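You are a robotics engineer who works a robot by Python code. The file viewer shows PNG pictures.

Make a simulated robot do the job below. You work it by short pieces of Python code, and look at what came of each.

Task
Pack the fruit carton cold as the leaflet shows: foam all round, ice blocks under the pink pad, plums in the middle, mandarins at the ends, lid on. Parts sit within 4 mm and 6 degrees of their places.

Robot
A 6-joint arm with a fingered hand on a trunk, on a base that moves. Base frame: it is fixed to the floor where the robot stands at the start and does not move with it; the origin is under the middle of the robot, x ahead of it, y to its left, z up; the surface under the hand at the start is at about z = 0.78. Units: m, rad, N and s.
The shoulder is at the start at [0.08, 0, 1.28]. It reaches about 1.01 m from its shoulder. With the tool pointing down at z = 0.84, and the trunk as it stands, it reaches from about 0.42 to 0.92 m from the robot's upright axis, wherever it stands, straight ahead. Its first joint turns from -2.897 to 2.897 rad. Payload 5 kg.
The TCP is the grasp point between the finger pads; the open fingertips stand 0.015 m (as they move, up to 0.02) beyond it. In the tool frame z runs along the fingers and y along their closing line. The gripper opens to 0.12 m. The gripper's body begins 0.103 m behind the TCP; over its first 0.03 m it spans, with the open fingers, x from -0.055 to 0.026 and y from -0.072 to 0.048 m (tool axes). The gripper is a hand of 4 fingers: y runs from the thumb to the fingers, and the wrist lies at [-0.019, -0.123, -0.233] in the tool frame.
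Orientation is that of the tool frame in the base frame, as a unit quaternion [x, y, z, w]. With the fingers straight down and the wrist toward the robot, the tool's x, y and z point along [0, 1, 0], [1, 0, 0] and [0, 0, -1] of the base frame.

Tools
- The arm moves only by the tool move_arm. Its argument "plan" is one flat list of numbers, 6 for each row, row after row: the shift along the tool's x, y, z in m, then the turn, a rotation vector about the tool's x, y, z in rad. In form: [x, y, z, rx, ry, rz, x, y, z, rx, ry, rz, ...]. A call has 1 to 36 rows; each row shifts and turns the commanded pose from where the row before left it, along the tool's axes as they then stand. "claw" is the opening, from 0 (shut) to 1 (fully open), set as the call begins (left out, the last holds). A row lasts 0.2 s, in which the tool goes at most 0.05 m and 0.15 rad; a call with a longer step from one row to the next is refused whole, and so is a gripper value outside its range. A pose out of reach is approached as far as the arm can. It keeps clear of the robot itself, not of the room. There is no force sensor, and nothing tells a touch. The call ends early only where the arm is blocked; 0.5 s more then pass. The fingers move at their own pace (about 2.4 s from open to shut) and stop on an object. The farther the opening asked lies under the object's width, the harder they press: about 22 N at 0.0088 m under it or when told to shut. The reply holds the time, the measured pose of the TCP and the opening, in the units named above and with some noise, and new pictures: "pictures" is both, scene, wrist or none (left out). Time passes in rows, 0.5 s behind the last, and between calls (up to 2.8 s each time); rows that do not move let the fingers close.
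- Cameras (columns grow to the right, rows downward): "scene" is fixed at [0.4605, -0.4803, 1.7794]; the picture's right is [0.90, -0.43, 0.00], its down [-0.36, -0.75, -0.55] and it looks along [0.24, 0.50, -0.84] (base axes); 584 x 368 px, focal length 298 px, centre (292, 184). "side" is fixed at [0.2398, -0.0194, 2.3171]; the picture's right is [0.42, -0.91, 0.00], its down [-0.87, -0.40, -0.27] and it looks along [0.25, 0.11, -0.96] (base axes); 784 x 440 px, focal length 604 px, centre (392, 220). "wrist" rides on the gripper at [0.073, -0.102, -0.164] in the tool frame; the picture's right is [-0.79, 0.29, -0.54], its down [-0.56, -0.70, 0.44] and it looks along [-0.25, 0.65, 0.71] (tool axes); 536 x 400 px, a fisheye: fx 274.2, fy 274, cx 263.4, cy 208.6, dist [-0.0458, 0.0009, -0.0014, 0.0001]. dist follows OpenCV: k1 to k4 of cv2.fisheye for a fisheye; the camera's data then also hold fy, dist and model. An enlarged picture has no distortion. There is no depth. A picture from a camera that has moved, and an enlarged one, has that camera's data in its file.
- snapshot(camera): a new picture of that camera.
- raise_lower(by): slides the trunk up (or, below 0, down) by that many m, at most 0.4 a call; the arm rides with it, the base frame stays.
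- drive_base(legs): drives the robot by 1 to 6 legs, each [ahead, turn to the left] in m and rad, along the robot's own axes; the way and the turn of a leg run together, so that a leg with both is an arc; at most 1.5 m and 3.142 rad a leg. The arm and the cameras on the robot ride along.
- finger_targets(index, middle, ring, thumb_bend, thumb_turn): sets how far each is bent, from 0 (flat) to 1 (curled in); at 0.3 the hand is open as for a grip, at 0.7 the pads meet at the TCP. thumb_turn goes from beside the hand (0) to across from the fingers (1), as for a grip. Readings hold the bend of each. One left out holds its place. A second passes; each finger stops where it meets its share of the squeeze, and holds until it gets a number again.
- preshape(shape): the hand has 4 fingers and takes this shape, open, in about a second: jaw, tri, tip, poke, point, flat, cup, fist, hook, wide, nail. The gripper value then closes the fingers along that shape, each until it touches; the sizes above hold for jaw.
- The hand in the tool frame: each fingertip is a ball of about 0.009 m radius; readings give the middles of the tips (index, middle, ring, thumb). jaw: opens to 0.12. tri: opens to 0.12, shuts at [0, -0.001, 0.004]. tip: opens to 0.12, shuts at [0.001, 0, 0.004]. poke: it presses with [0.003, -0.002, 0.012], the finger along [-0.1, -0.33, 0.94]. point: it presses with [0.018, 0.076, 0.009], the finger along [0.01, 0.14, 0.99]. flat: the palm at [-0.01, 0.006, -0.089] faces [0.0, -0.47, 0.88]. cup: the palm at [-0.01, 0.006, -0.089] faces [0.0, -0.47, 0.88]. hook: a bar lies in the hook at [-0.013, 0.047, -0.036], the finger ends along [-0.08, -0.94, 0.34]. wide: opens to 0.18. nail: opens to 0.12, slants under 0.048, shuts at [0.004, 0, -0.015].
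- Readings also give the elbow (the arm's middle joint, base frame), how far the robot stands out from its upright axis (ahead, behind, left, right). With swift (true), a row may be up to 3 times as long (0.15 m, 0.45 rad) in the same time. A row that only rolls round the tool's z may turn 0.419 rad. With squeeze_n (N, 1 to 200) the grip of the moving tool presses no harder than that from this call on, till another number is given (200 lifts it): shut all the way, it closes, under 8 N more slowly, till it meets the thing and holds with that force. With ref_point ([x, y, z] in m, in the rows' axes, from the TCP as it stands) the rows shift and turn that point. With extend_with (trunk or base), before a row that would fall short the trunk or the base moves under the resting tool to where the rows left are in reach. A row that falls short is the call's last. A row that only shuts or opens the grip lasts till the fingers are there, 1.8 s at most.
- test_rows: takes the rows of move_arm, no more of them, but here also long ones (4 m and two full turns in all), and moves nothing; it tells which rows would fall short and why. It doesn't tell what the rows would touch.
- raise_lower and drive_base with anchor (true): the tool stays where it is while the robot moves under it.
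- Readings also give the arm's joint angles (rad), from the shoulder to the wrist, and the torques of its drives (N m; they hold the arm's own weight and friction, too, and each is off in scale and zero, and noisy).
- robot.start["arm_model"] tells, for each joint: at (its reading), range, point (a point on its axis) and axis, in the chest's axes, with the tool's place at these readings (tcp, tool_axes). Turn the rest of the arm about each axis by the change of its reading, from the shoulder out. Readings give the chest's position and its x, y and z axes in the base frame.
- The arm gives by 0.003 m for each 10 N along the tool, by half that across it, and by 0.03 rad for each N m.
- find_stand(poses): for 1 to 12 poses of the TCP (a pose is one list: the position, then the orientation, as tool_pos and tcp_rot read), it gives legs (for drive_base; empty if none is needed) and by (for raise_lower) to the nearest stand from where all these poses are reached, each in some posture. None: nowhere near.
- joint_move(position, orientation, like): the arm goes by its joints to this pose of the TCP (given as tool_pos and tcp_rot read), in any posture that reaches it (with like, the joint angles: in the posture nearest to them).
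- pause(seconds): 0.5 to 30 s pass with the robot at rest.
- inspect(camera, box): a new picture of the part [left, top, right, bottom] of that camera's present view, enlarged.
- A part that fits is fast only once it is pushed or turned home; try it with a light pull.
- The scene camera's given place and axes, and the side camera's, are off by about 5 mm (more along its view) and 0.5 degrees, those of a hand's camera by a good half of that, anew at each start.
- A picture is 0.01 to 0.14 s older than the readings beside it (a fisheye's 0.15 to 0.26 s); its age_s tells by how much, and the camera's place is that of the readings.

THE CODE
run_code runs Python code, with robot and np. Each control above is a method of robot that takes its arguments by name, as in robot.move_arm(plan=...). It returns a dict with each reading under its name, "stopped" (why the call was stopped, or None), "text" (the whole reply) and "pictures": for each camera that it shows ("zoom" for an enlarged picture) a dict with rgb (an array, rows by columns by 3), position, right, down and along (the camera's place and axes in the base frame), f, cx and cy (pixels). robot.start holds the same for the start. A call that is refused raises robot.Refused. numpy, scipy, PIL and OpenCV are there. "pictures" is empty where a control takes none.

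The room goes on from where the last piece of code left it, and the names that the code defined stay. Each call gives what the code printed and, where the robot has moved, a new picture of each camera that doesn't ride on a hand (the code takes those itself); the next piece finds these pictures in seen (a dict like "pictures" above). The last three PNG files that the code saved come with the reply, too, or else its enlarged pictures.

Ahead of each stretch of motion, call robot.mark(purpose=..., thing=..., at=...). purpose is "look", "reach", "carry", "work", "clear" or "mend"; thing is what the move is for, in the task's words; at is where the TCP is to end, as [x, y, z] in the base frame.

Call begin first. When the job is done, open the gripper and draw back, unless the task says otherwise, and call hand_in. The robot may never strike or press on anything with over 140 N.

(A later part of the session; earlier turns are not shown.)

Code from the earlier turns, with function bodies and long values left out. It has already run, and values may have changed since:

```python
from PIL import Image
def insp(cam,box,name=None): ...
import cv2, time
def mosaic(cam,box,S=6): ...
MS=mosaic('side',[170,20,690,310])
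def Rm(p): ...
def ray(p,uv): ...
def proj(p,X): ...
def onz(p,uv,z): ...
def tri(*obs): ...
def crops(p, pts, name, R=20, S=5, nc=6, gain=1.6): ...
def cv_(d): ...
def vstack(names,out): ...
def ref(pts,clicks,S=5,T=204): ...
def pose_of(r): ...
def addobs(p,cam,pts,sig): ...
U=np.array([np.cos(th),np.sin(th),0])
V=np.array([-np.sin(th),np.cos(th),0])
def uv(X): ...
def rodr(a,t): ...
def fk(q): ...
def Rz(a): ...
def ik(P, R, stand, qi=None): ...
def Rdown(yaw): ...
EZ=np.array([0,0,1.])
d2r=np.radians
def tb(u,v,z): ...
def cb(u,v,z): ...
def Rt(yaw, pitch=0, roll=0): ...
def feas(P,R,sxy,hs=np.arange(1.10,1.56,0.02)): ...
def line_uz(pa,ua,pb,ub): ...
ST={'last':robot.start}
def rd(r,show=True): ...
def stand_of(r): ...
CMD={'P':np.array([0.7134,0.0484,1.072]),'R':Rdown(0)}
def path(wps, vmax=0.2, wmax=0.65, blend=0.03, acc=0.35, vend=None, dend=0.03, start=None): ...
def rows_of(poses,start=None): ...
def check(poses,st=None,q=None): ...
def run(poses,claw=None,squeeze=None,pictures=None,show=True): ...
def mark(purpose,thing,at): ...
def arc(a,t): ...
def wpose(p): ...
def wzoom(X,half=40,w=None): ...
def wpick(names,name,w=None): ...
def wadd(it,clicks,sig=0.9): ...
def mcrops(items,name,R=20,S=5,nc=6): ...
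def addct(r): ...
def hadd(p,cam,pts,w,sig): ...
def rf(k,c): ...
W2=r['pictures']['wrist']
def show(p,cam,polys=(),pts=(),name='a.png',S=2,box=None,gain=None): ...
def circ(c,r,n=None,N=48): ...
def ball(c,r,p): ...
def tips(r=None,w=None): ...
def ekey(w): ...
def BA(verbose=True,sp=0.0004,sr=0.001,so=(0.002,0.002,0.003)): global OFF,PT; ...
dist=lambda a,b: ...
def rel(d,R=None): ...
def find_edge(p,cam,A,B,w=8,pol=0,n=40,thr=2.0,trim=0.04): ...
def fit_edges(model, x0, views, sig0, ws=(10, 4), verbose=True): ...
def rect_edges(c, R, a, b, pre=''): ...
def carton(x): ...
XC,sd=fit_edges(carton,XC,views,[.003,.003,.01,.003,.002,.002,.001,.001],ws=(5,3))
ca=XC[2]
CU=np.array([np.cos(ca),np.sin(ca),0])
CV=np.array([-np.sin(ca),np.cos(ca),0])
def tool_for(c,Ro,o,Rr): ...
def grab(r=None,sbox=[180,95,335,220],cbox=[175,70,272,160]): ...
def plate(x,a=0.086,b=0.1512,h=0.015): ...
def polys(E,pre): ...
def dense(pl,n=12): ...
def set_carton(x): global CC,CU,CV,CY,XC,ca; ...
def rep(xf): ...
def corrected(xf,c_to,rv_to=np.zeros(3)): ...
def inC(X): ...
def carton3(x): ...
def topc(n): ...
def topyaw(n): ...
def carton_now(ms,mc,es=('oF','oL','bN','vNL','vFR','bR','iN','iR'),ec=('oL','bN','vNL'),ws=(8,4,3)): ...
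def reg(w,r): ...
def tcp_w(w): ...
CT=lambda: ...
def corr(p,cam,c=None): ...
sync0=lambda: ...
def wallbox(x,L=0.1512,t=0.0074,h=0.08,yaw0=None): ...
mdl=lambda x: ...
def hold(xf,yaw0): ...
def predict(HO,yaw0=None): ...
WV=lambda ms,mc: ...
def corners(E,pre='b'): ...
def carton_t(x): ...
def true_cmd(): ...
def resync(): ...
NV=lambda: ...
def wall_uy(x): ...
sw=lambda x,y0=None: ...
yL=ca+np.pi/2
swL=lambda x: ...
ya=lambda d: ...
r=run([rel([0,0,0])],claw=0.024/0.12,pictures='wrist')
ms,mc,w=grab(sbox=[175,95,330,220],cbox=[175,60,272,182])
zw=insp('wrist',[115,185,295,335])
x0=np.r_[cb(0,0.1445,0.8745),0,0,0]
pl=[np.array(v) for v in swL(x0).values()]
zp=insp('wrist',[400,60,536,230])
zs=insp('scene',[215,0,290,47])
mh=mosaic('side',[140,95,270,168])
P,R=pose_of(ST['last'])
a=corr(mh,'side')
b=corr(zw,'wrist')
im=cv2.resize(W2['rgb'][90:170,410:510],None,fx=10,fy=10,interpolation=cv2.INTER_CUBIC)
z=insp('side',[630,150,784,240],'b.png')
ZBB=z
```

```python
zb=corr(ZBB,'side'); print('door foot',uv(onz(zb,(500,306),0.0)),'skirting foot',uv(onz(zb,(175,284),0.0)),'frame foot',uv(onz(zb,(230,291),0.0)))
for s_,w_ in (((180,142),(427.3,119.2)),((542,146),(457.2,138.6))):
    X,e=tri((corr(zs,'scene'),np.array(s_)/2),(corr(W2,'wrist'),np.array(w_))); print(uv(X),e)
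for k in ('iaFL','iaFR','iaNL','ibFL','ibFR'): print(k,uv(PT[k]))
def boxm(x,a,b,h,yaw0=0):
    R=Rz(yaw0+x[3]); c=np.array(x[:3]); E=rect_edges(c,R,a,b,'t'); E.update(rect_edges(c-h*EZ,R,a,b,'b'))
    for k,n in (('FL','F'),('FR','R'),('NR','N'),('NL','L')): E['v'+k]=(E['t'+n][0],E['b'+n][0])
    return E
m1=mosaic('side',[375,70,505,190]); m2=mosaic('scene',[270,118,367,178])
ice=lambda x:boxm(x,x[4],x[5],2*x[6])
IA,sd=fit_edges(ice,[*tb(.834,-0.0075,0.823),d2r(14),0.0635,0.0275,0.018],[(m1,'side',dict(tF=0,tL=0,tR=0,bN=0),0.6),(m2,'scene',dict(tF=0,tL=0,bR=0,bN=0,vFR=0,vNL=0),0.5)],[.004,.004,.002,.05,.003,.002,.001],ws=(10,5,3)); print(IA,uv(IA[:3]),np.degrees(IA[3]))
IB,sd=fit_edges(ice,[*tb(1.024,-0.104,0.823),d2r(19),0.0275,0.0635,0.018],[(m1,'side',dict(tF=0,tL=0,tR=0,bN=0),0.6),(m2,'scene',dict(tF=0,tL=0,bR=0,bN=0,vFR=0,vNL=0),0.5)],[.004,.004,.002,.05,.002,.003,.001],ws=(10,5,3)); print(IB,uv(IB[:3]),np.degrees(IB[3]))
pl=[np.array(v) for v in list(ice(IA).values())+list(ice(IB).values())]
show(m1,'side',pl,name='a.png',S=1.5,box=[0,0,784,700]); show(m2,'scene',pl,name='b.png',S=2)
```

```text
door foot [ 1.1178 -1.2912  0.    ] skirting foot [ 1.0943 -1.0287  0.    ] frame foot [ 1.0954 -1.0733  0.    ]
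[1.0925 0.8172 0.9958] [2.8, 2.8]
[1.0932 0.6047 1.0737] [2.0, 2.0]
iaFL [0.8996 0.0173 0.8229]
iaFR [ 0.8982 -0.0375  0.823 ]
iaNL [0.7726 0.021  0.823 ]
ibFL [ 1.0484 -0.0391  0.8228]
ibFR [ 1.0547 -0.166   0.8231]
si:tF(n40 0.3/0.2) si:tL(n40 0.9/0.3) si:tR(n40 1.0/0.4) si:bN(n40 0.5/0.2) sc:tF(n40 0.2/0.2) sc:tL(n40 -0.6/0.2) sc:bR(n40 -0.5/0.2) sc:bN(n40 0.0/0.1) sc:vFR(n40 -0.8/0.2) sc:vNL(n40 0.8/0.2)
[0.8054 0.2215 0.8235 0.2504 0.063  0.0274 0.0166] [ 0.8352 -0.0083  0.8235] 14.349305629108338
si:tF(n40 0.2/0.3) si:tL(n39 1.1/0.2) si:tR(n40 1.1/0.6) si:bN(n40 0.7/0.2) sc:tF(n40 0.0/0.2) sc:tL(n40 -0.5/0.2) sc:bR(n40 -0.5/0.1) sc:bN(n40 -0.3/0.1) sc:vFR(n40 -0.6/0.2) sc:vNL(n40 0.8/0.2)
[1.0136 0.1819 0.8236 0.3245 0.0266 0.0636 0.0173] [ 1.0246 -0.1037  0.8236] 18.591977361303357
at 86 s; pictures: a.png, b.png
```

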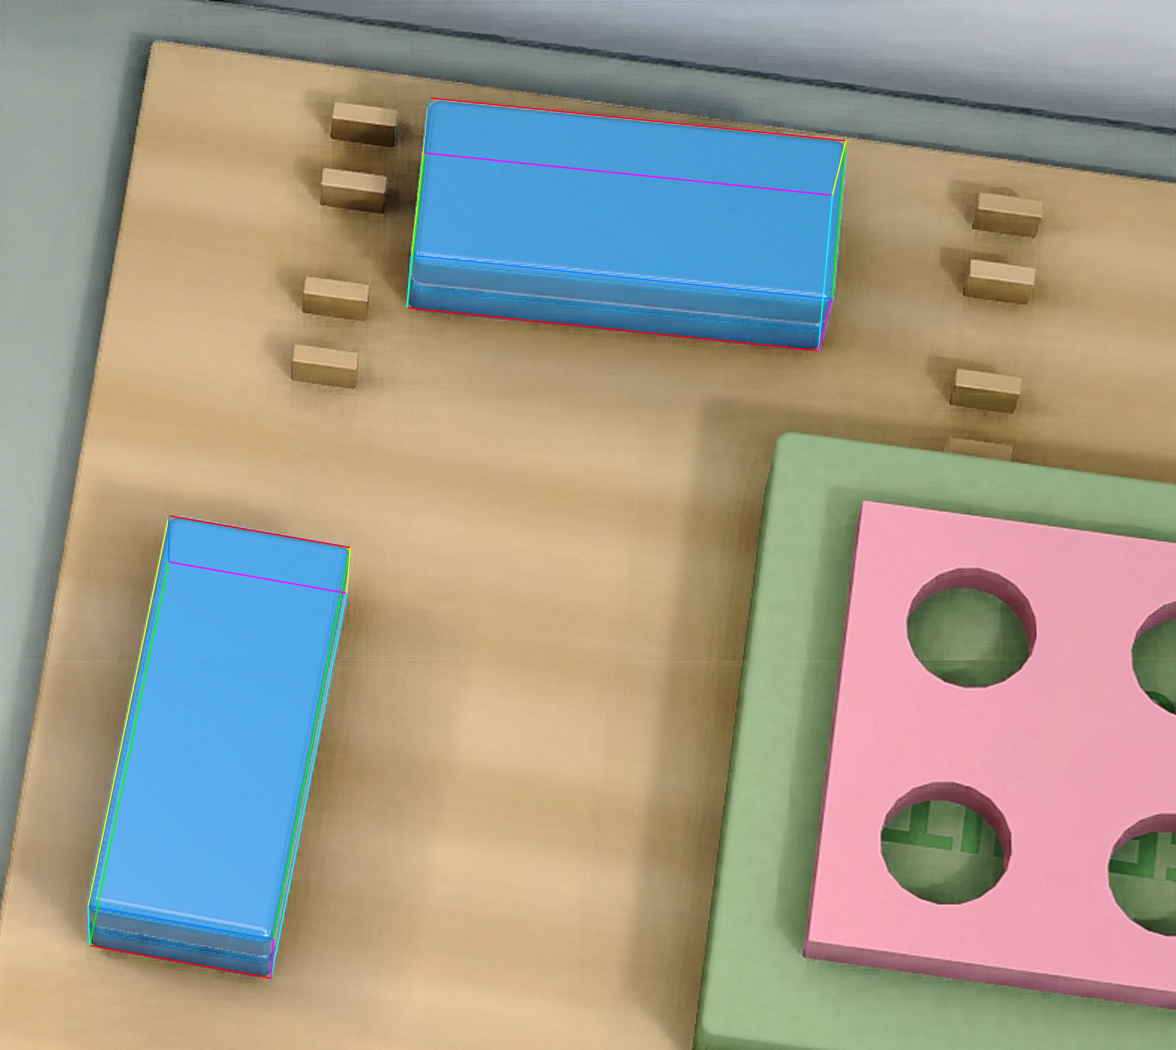

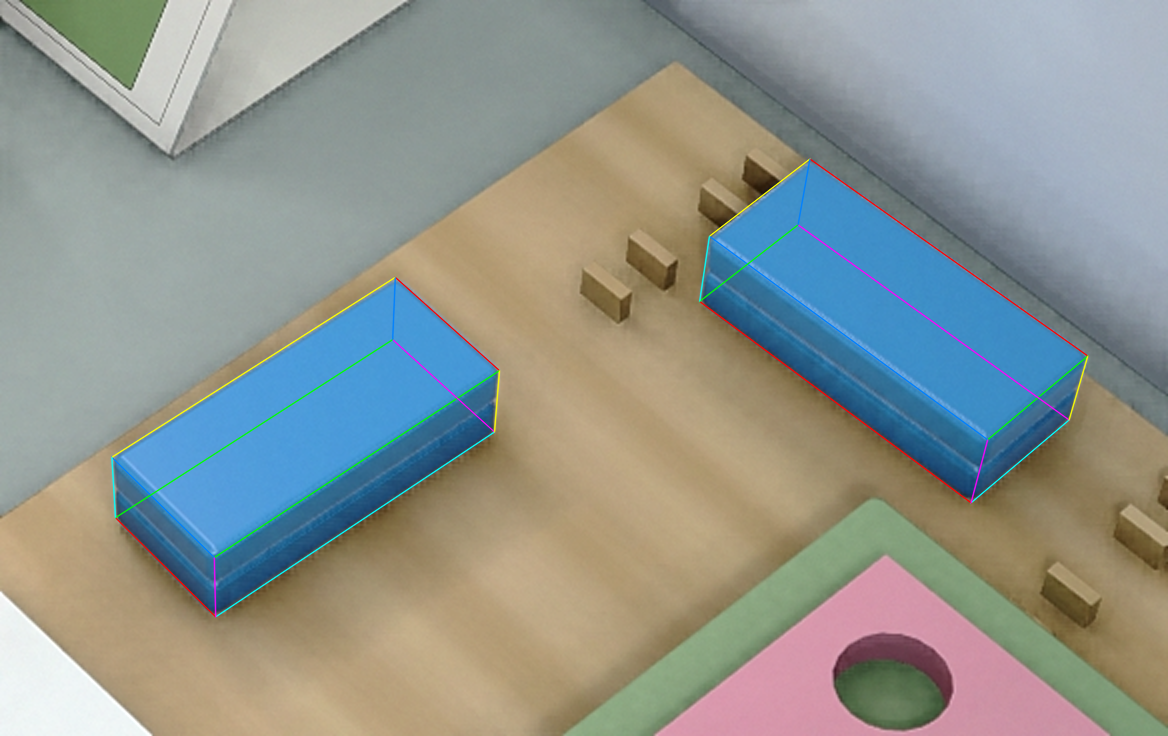

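```python
M1=(tb(.90,-.22,.945),Rt(24,-2,-22))
ps=path([(CMD['P']+0.035*EZ,CMD['R']),(tb(.78,.2,.955),Rt(70,0,-8)),M1],blend=0.03,vmax=0.22)
c=topc('s2'); Rg=Rt(16.4,-3,-35); G=(c-0.005*EZ-Rg@np.array([0.0005,-0.001,0.0045]),Rg)
ps2=path([(G[0]+0.055*EZ-0.008*U,Rg),G],blend=0.025,vend=0.05,dend=0.025,start=M1,vmax=0.15)
if check(ps+ps2):
    mark('reach','short foam wall',G[0])
    r=run(ps); r=rd(robot.preshape(shape='tip'))
    ms=mosaic('side',[180,100,330,220]); mc=mosaic('scene',[178,70,275,160])
    carton_now(ms,mc,ec=('oF','oL','bN','bR','vNL','vFR','iN','iR'))
    for u0,ed in ((0.078,[(ms,'side',dict(tF=0,tL=0,tN=0),0.6),(mc,'scene',dict(tF=0,tN=0,tL=0),0.5)]),(-0.078,[(ms,'side',dict(tF=0,tL=0),0.6),(mc,'scene',dict(tF=0),0.5)])):
        x,sd=fit_edges(wall_uy,[u0,0,0,0.8745],ed,[.003,.003,.02,.001],ws=(5,3),verbose=False); corners(wall_uy(x),'t')
    show(ms,'side',name='a.png',S=1.5,box=[0,0,900,600])
    print(robot.test_rows(plan=rows_of(ps2))['text'])
```

```text
rows 34 max err 0.0000 min elbow bend 0.61 min j6 -1.83 elbow z min 0.94 max dq 0.23
t=90.7 stopped None pos [0.9252 0.0363 0.9452] yaw 24.20 z [ 0.1857 -0.3296 -0.9257] w 0.0229
   off cmd mm [-0.6  0.5  0.2] deg [-0.07 -0.16  0.2 ]
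t=91.6 stopped None pos [0.9254 0.0362 0.945 ] yaw 24.20 z [ 0.1857 -0.3296 -0.9257] w 0.1077
si:oF(n36 0.2/0.6) si:oL(n40 0.8/0.1) si:bN(n40 0.3/0.2) si:vNL(n38 1.0/0.6) si:vFR(n39 0.1/0.1) si:bR(n40 1.2/0.2) si:iN(n40 -0.8/0.2) si:iR(n37 -0.7/0.8) sc:oF(n37 0.0/0.4) sc:oL(n39 -0.4/0.2) sc:bN(n40 0.2/0.1) sc:bR(n40 -0.2/0.0) sc:vNL(n40 -0.4/0.0) sc:vFR(n39 -0.8/0.4) sc:iN(n40 0.1/0.1) sc:iR(n40 0.3/0.3)
carton moved mm [0.11 0.11] deg -0.01
t FL [ 86.6 150.4 874.6]  t FR [  84.6 -152.   874.6]  t NR [  69.8 -151.9  874.6]  t NL [ 71.8 150.5 874.6]  
t FL [-70.1 151.  873.8]  t FR [ -68.2 -151.4  873.8]  t NR [ -83.  -151.5  873.8]  t NL [-84.9 150.9 873.8]  
every row is in reach
fingertips at the last pose, as now bent (base frame): [[1.181, -0.089, 0.868], [1.102, -0.087, 0.918], [1.1, -0.099, 0.939], [1.048, -0.127, 0.861]]
at 92 s; pictures: scene, side, a.png
```

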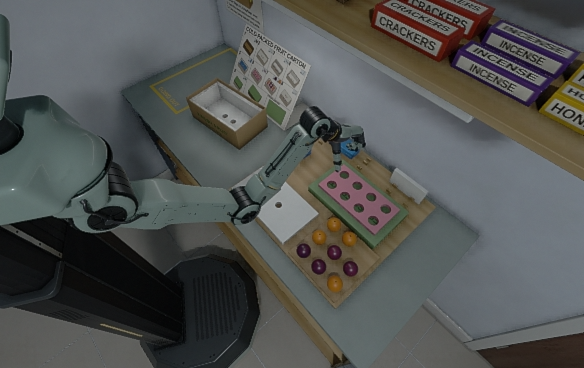

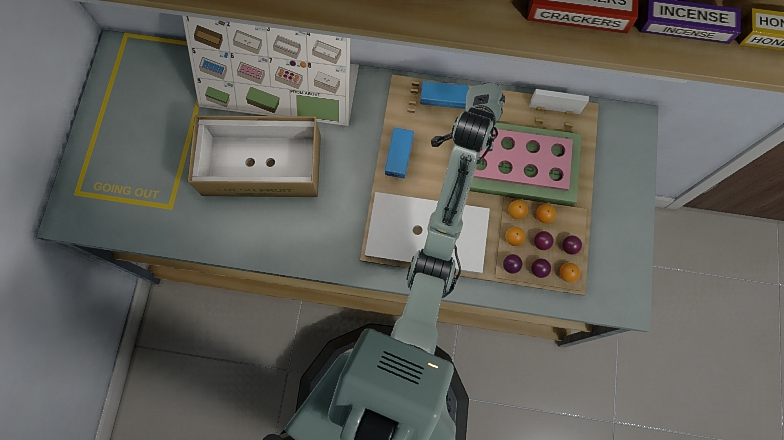

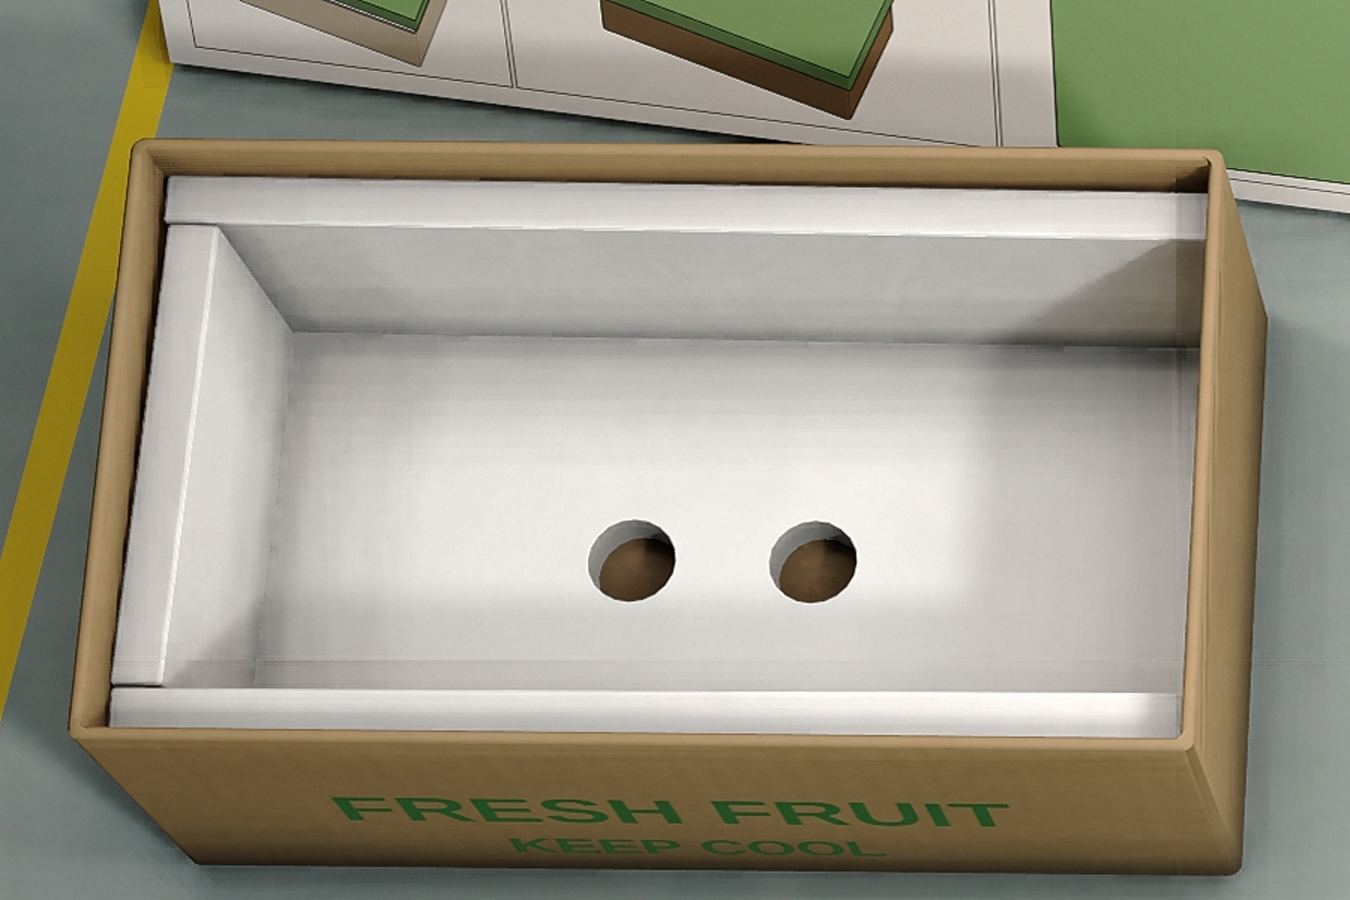

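```python
ps2=path([(G[0]+0.055*EZ-0.010*U,Rg),G],blend=0.025,vend=0.05,dend=0.025,vmax=0.13); print(len(ps2),[round(p@U,3) for p,_ in ps2])
mark('reach','short foam wall',G[0])
r=run(ps2,claw=0.031/0.12,pictures='wrist'); T=tips(); print(r['fingertips'],uv(T[0]-c),uv(T[3]-c),r['joint torques'])
ZT=insp('wrist',[150,165,325,335])
show(ZT,'wrist',[dense(a) for a in polys(sw(np.r_[c,0,0,0],d2r(16.4)),'t')]+[ball(T[i],0.009,ZT) for i in (0,3)],name='b.png',S=1.5)
```

```text
14 [np.float64(0.905), np.float64(0.917), np.float64(0.931), np.float64(0.946), np.float64(0.961), np.float64(0.975), np.float64(0.99), np.float64(1.005), np.float64(1.019), np.float64(1.033), np.float64(1.038), np.float64(1.04), np.float64(1.041), np.float64(1.043)]
t=95.3 stopped None pos [ 1.115  -0.1053  0.8656] yaw 16.52 z [ 0.1994 -0.5388 -0.8185] w 0.0301
   off cmd mm [ 0.4  0.8 -0.7] deg [-0.07  0.34  0.12]
[[0.0013, 0.0235, 0.0047], [-0.0109, -0.0047, -0.0564], [-0.0325, -0.0079, -0.0654], [-0.0003, -0.0257, 0.0026]] [ 0.0251  0.0015 -0.0052] [-0.0242  0.0009 -0.0049] [0.36, 24.61, -1.54, 10.12, -0.39, 0.98, 0.15]
at 95 s; pictures: scene, side, b.png
```

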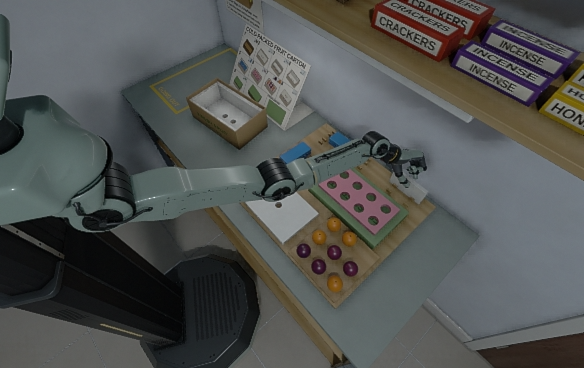

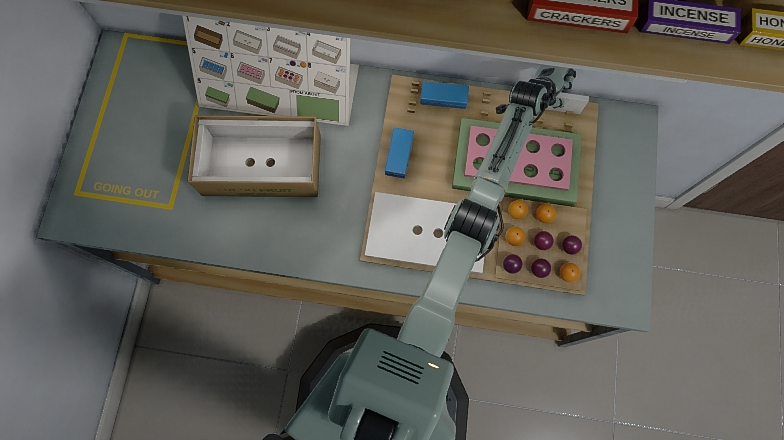

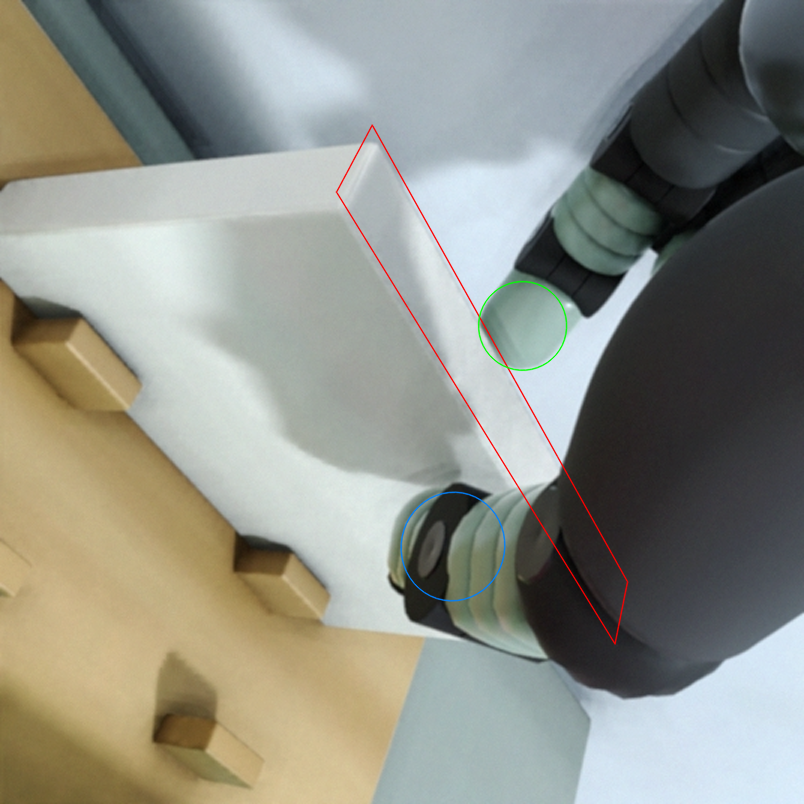

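```python
mark('reach','short foam wall',G[0])
r=run([rel([0,0,0])],claw=0,squeeze=10); print(r['fingertips'])
T=tips(); mid=(T[0]+T[3])/2; HO=hold(np.r_[c+((mid-c)@U)*U-0.001*V,0,0,0],d2r(16.4)); P0,R0g=CMD['P'].copy(),CMD['R'].copy()
H=tool_for(cb(0.001,-0.096,0.984),Rz(yL-d2r(28)),*HO)
ps=path([(P0+0.06*EZ-0.004*U,R0g),(tb(.93,-0.22,0.975),Rt(28,-3,-35)),(tb(.81,0.08,0.992),Rt(65,-3,-35)),(H[0]+0.008*EZ-0.03*V,H[1]),H],vmax=0.2,blend=0.035,acc=0.25); ps.append(ps[-1])
if r['gripper_width']<0.016 and check(ps):
    mark('carry','short foam wall',H[0])
    r=run(ps,pictures='wrist'); print(r['fingertips'])
    ms,mc,w=grab(sbox=[215,85,345,230],cbox=[195,60,292,182]); zw=insp('wrist',[105,185,305,375])
    xp=predict(HO,yL); pl=[np.array(v) for v in sw(xp,yL).values()]
    show(ms,'side',pl,name='a.png',S=1.3,box=[0,0,784,700]); show(mc,'scene',pl,name='b.png',S=1.5,box=[0,0,584,560]); show(zw,'wrist',[dense(a) for a in pl],name='c.png',S=1.5)
```

```text
t=97.0 stopped None pos [ 1.1149 -0.1052  0.8654] yaw 16.72 z [ 0.2028 -0.5379 -0.8182] w 0.0087
   off cmd mm [ 0.3  0.9 -0.9] deg [-0.06  0.23  0.32]
[[0.0017, 0.0126, 0.0049], [-0.0111, -0.0034, -0.0646], [-0.0335, -0.0078, -0.0722], [-0.0004, -0.0164, 0.0025]]
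rows 25 max err 0.0000 min elbow bend 0.64 min j6 -1.69 elbow z min 0.92 max dq 0.20
t=102.4 stopped None pos [0.6626 0.4646 0.9828] yaw 86.87 z [ 0.5746  0.0068 -0.8184] w 0.0082
   off cmd mm [-0.6  0.5  0.7] deg [-0.09  0.02  0.04]
[[0.0022, 0.0107, 0.0049], [-0.0102, -0.0034, -0.0691], [-0.0338, -0.0057, -0.0781], [-0.0004, -0.0164, 0.0025]]
at 102 s; pictures: scene, side, a.png, b.png, c.png
```

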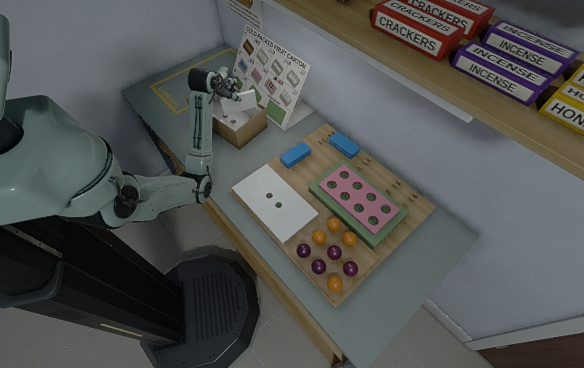

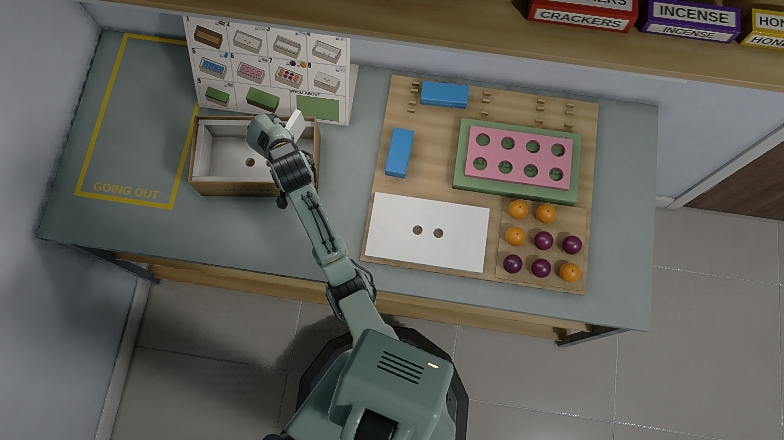

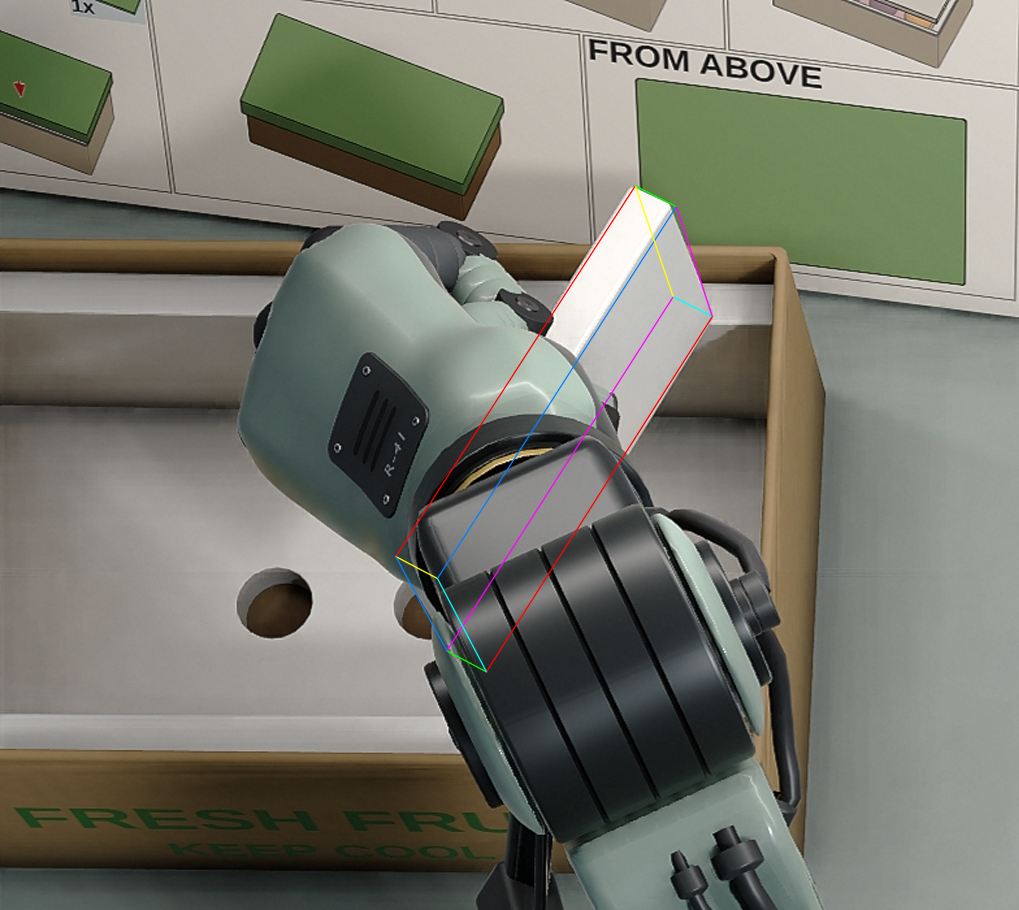

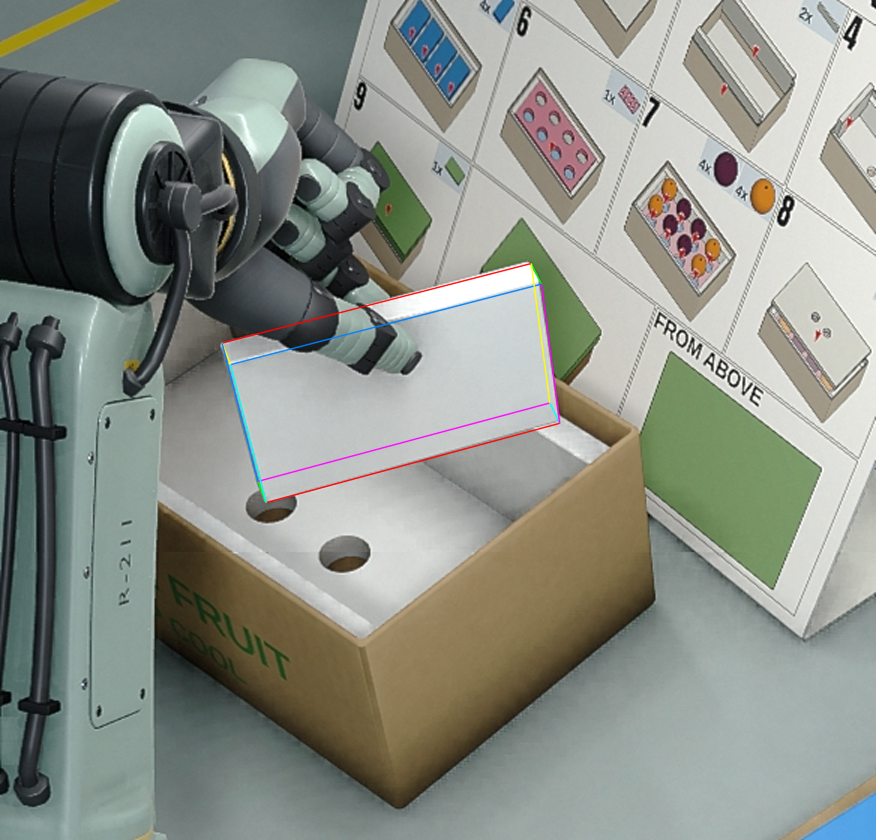

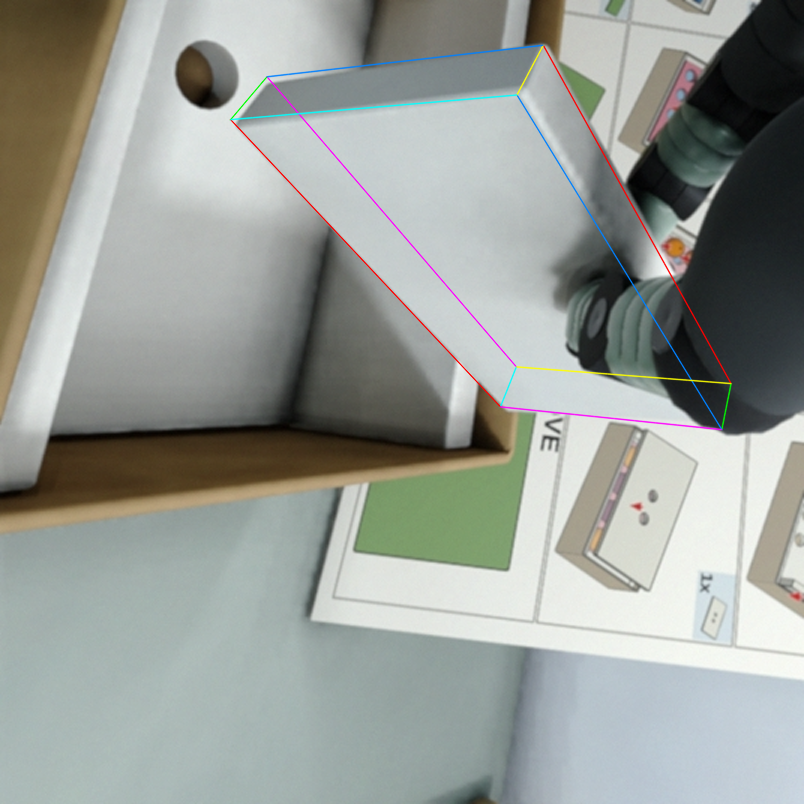

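```python
V_=[(ms,'side',dict(tF=0,tR=0,bN=0,vNR=0),0.6),(mc,'scene',dict(tF=0,bN=0,vNR=0,vNL=0),0.5),(zw,'wrist',dict(tF=0,bL=0,vFL=0,bN=0),3.0)]
xf,sd=fit_edges(swL,xp,V_,[.002,.002,.002,.03,.03,.03],ws=(6,4,3)); rep(xf); rep(xp); corners(swL(xf))
HO=hold(xf,yL); dz=xf[2]-pose_of(ST['last'])[0][2]; zt_=0.9095+dz; print(dz)
gs=[corrected(xf,cb(0.001,-0.096,0.975),ya(-28)),corrected(xf,cb(0.001,-0.098,0.925),ya(-27.5)),corrected(xf,cb(0,-0.132,zt_+0.0005),ya(-4)),corrected(xf,cb(0,-0.1435,zt_),ya(0.5)-d2r(0.4)*CU)]
ps=path(gs,vmax=0.06,wmax=0.3,blend=0.006,vend=0.025,dend=0.03); ps.append(ps[-1]); ok=check(ps)
```

```text
si:tF(n23 -0.1/0.9) si:tR(n40 -0.2/0.2) si:bN(n22 0.5/0.7) si:vNR(n36 -0.5/0.8) sc:tF(n29 -0.6/0.4) sc:bN(n38 -0.9/0.4) sc:vNR(n40 0.3/0.1) sc:vNL(n40 0.1/0.2) wr:tF(n25 1.0/0.7) wr:bL(n18 -3.3/0.0) wr:vFL(n37 0.7/0.6) wr:bN(n35 -1.9/0.8)
centre in carton axes mm -0.5 -95.2 z 0.9863 tilts about far/left axis, yaw (deg) -1.01 -0.15 -27.27
centre in carton axes mm 0.7 -95.3 z 0.9847 tilts about far/left axis, yaw (deg) -0.09 0.03 -27.96
b FL [-59.5 -58.  905.8]  b FR [  64.9 -122.2  906.7]  b NR [  58.2 -135.3  906.9]  b NL [-66.3 -71.1 906. ]  
0.0035307023054584885
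rows 19 max err 0.0000 min elbow bend 1.89 min j6 -1.58 elbow z min 0.90 max dq 0.07
at 102 s; pictures: none, as the robot has not moved
```

```python
mark('carry','short foam wall',gs[-1][0])
r=run(ps,pictures='wrist'); print(r['fingertips'],r['joint torques'])
ms,mc,w=grab(sbox=[215,95,345,240],cbox=[185,70,282,190]); zw=insp('wrist',[105,165,305,375])
xp=predict(HO,yL); rep(xp)
xf,sd=fit_edges(swL,xp,[(ms,'side',dict(tF=0,tR=0,tN=0),0.6),(mc,'scene',dict(tF=0,tR=0,tL=0,tN=0),0.5),(zw,'wrist',dict(tF=0,vFL=0),3.0)],[.002,.002,.001,.02,.02,.03],ws=(6,4,3)); rep(xf); corners(swL(xf))
pl=[np.array(v) for v in swL(xf).values()]
show(ms,'side',pl,name='a.png',S=1.4,box=[0,0,784,650]); show(mc,'scene',pl,name='b.png',S=1.8,box=[0,40,584,480]); show(zw,'wrist',[dense(a) for a in pl],name='c.png',S=1.5)
```

```text
t=106.3 stopped None pos [0.682  0.4195 0.9085] yaw 114.53 z [ 0.4989  0.2809 -0.8199] w 0.0082
   off cmd mm [-1.   0.3 -0.3] deg [ 0.15 -0.12 -0.07]
[[0.0021, 0.0121, 0.0047], [-0.0102, -0.0034, -0.0691], [-0.0338, -0.0057, -0.0781], [-0.001, -0.016, 0.0026]] [0.78, 14.86, -1.61, 7.73, 0.9, 0.73, 0.2]
centre in carton axes mm -0.2 -143.3 z 0.9120 tilts about far/left axis, yaw (deg) -0.22 -0.19 0.39
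si:tF(n18 -0.3/0.5) si:tR(n40 -0.1/0.3) si:tN(n13 -0.3/0.6) sc:tF(n10 0.0/0.7) sc:tR(n40 0.1/0.2) sc:tN(n14 0.1/0.5) wr:vFL(n5 0.3/1.4)
centre in carton axes mm 1.4 -143.9 z 0.9160 tilts about far/left axis, yaw (deg) -0.23 4.85 3.09
b FL [ -75.4 -140.8  842.2]  b FR [  63.9 -133.3  830.3]  b NR [  64.7 -148.1  830.4]  b NL [ -74.6 -155.6  842.2]
at 106 s; pictures: scene, side, a.png, b.png, c.png
```

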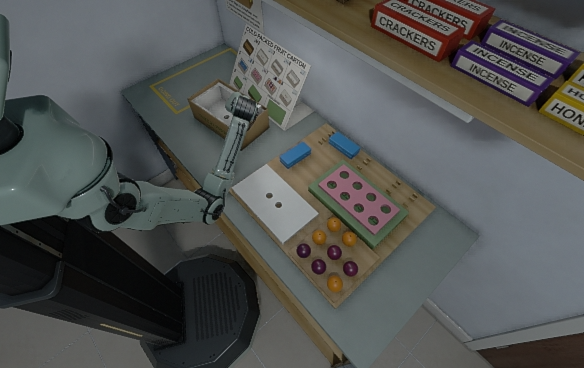

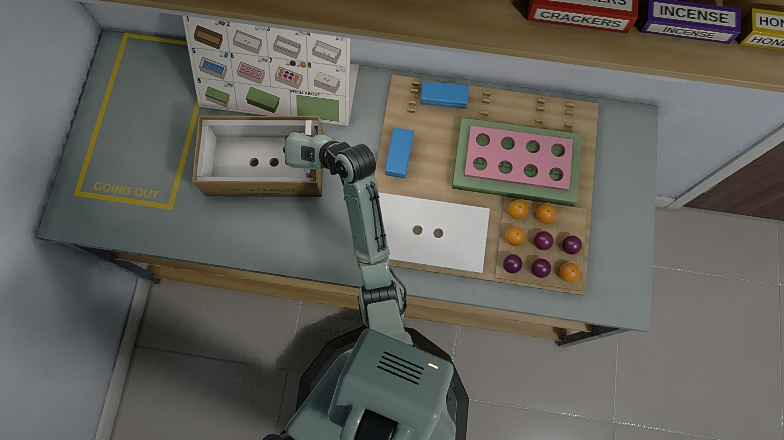

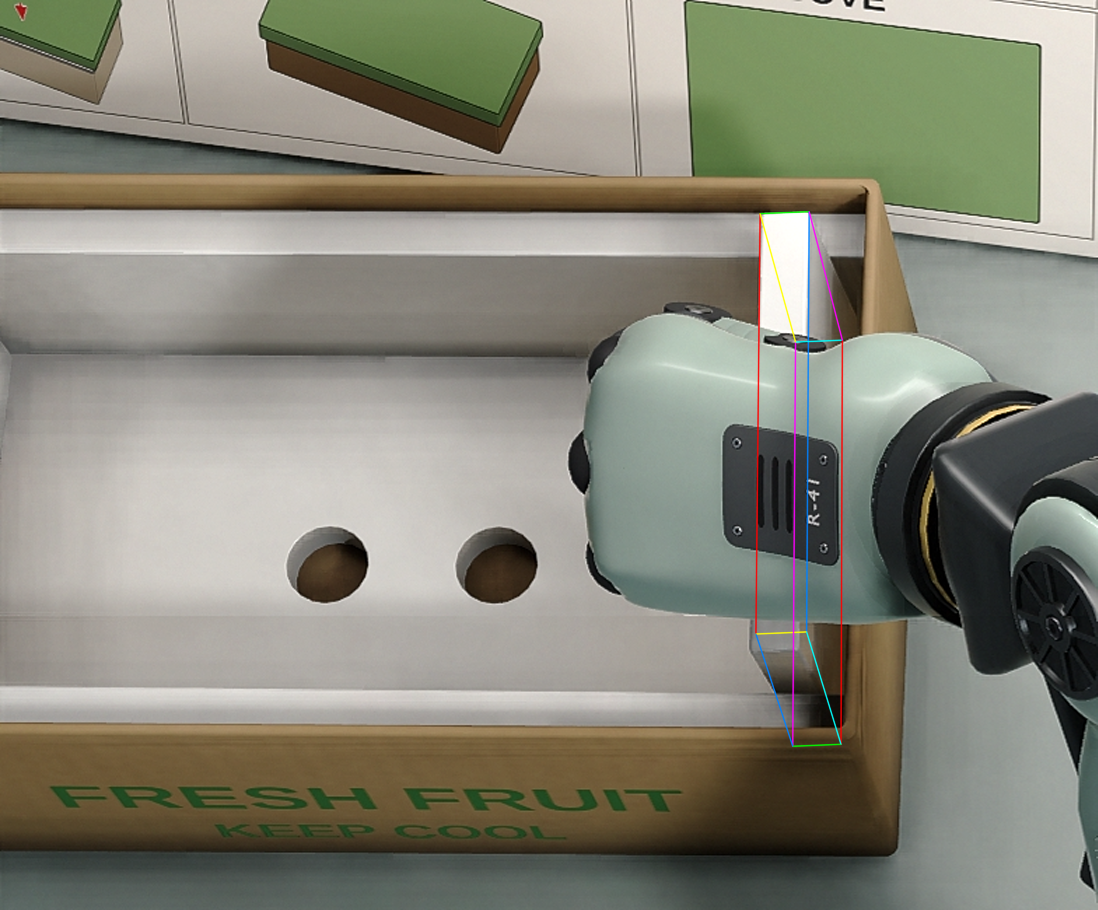

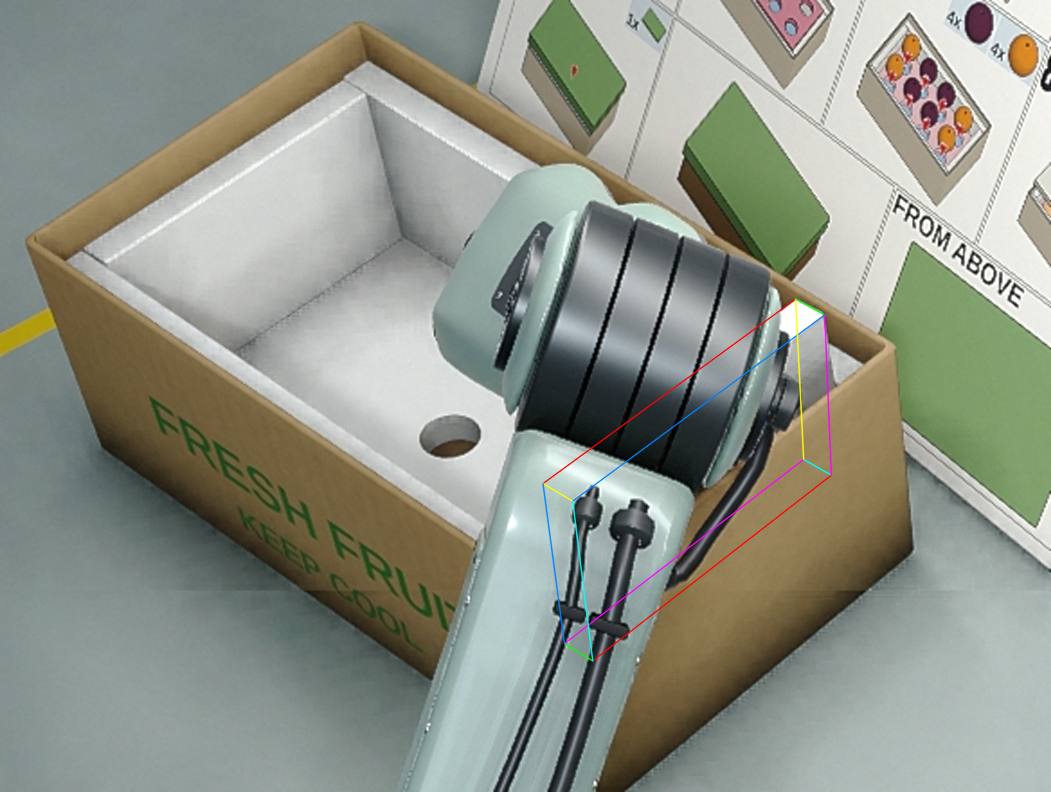

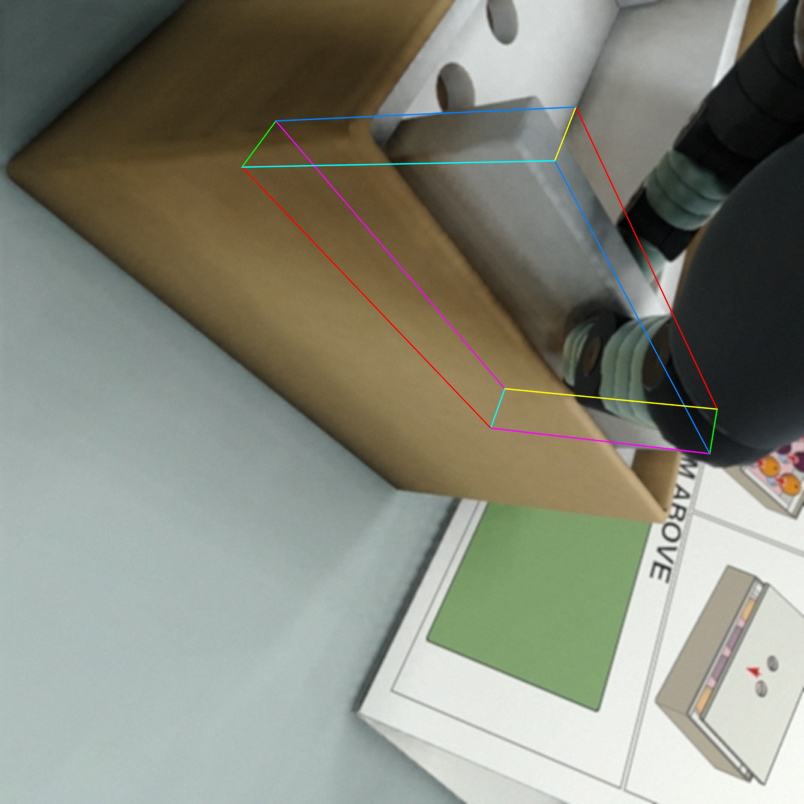

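```python
ms=mosaic('side',[185,100,340,220])
XC0=XC.copy(); x=XC.copy(); x[:2]+=(-0.011*CV)[:2]; set_carton(x)
carton_now(ms,mc,es=('oF','oL','bN','vNL','bR','iN'),ec=('oF','oL','bN','bR','vNL','vFR','iN'),ws=(14,6,3)); print(1000*np.r_[XC[:2]-XC0[:2],0]@CU,1000*np.r_[XC[:2]-XC0[:2],0]@CV)
yL=ca+np.pi/2
for u0,ed in ((0.079,[(ms,'side',dict(tF=0,tL=0,tN=0),0.6),(mc,'scene',dict(tF=0,tN=0,tL=0),0.5)]),(-0.078,[(ms,'side',dict(tF=0,tL=0),0.6),(mc,'scene',dict(tF=0),0.5)])):
    x,sd=fit_edges(wall_uy,[u0,0,0,0.8745],ed,[.003,.003,.02,.001],ws=(5,3),verbose=False); corners(wall_uy(x),'t')
x0=predict(HO,yL); x0[3:]+=d2r(-2)*CV+d2r(2)*CU
pl=[np.array(v) for v in swL(x0).values()]
show(ms,'side',pl+polys(carton(XC),'o'),name='a.png',S=2.5,box=[600,50,900,560]); show(zw,'wrist',[dense(a) for a in pl+polys(carton(XC),'o')],name='c.png',S=2)
```

```text
si:oF(n36 0.3/0.5) si:oL(n40 0.8/0.1) si:bN(n40 0.4/0.2) si:vNL(n40 1.2/0.7) si:bR(n24 1.3/0.3) si:iN(n39 -0.8/0.2) sc:oF(n40 -0.0/0.4) sc:oL(n38 -0.1/0.5) sc:bN(n30 0.3/0.2) sc:bR(n40 -0.2/0.0) sc:vNL(n40 -0.3/0.0) sc:vFR(n40 -1.0/0.5) sc:iN(n35 0.1/0.1)
carton moved mm [0.48 0.88] deg 0.26
0.43146647044135694 -10.118812952879527
t FL [ 86.  150.2 874.7]  t FR [  86.5 -152.2  874.7]  t NR [  71.7 -152.2  874.7]  t NL [ 71.2 150.2 874.7]  
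t FL [-69.8 150.7 873.8]  t FR [ -71.  -151.7  873.8]  t NR [ -85.8 -151.6  873.8]  t NL [-84.6 150.8 873.8]
at 106 s; pictures: a.png, c.png
```

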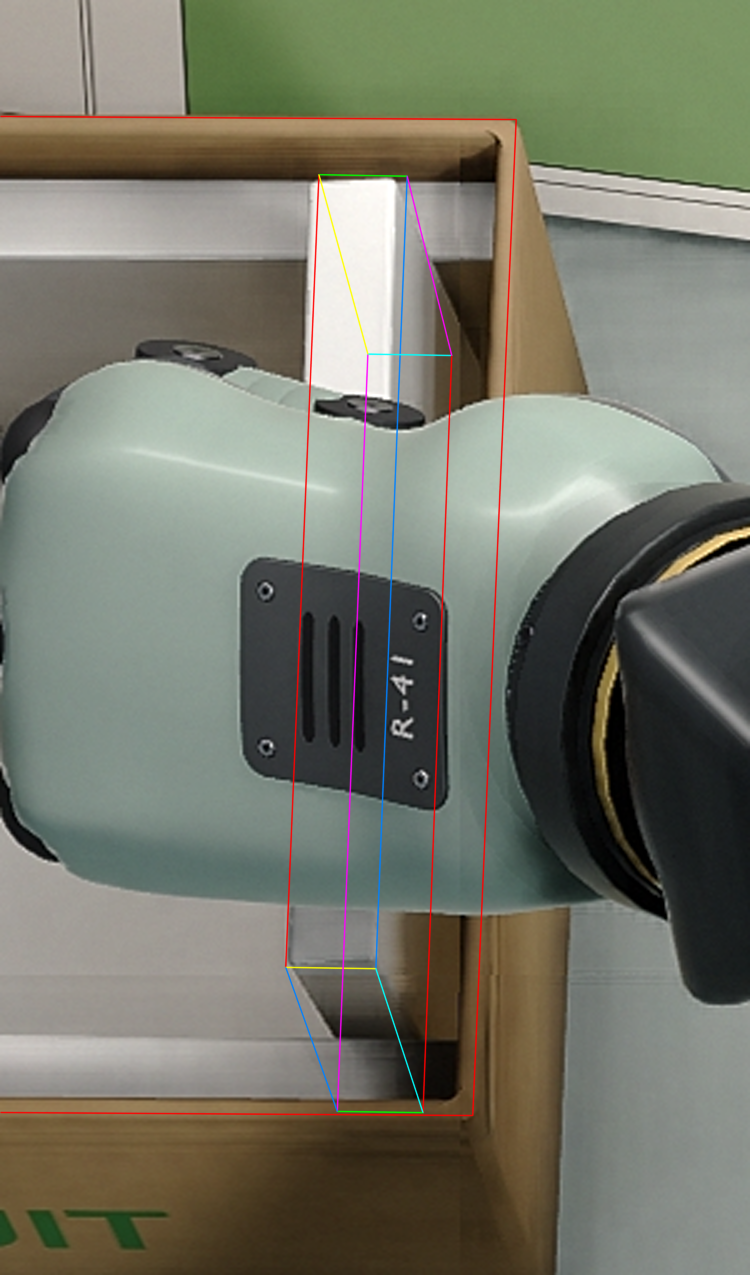

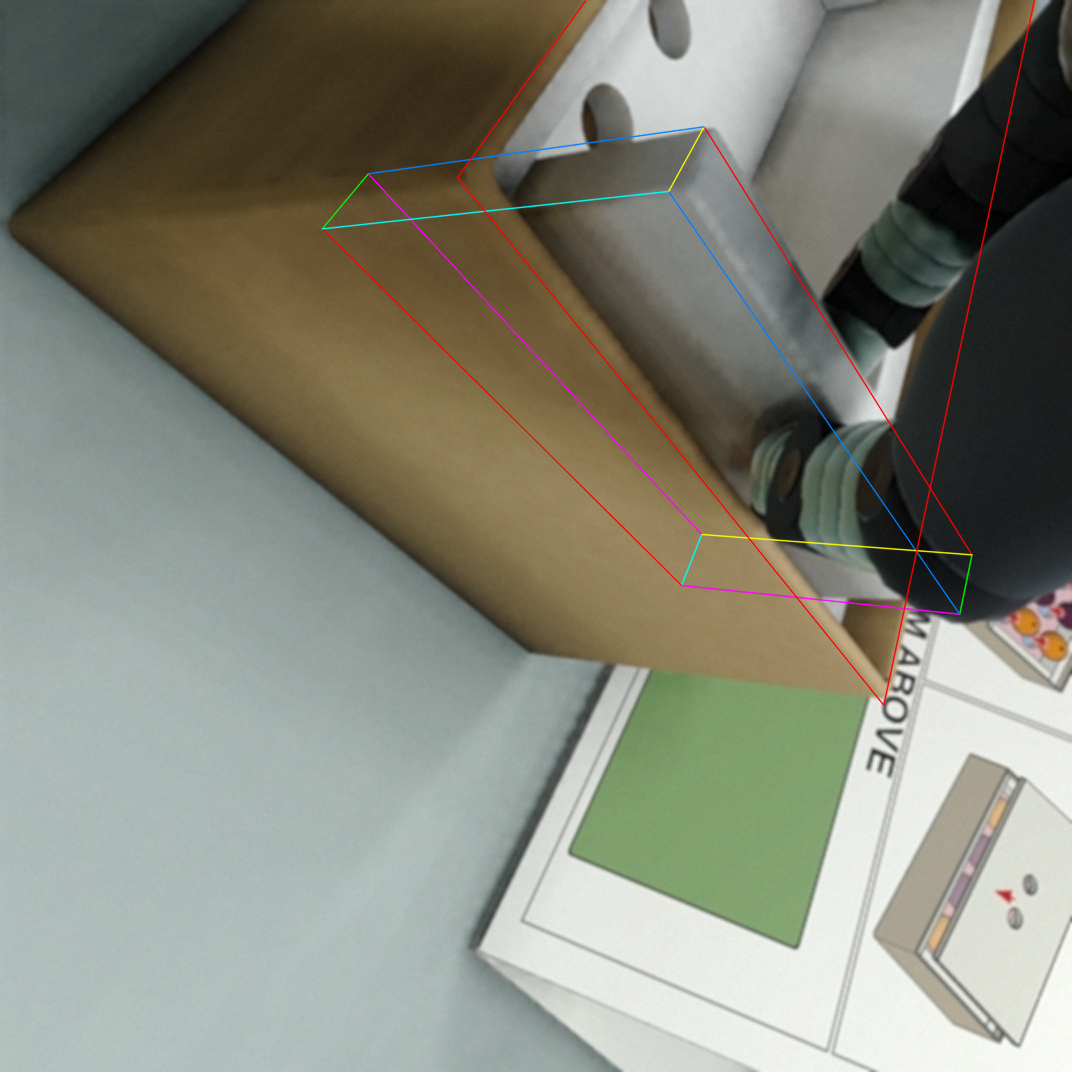

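```python
RV=lambda:[(ms,'side',dict(tF=0,tR=0,tN=0,tL=0,vFL=0,vNR=0),0.6),(mc,'scene',dict(tR=0,vNR=0),0.5),(zw,'wrist',dict(tF=0,vFL=0,tL=0),3.0)]
x0=predict(HO,yL); x0[:3]+=0.0005*CV
xf,sd=fit_edges(swL,x0,RV(),[.002,.002,.001,.02,.02,.03],ws=(7,4,3)); rep(xf); corners(swL(xf)); corners(swL(xf),'t')
pl=[np.array(v) for v in swL(xf).values()]
show(ms,'side',pl,name='a.png',S=2,box=[600,50,900,560]); show(zw,'wrist',[dense(a) for a in pl],name='c.png',S=1.5)
```

```text
si:tF(n18 -0.8/0.7) si:tR(n40 0.3/0.3) si:tN(n16 0.2/1.2) si:tL(n39 0.0/0.5) si:vFL(n21 -0.3/1.0) si:vNR(n35 -0.2/0.4) sc:tR(n40 -0.3/0.1) sc:vNR(n18 0.2/0.3) wr:tF(n22 2.4/0.5) wr:vFL(n22 -0.3/1.6) wr:tL(n21 -0.7/0.7)
centre in carton axes mm -1.1 -132.8 z 0.9120 tilts about far/left axis, yaw (deg) -3.62 0.01 1.52
b FL [ -71.2 -132.3  831.8]  b FR [  68.7 -128.6  831.6]  b NR [  69.1 -143.3  832.5]  b NL [ -70.8 -147.   832.7]  
t FL [ -71.3 -127.2  911.6]  t FR [  68.7 -123.5  911.5]  t NR [  69.1 -138.3  912.4]  t NL [ -70.9 -142.   912.5]
at 106 s; pictures: a.png, c.png
```

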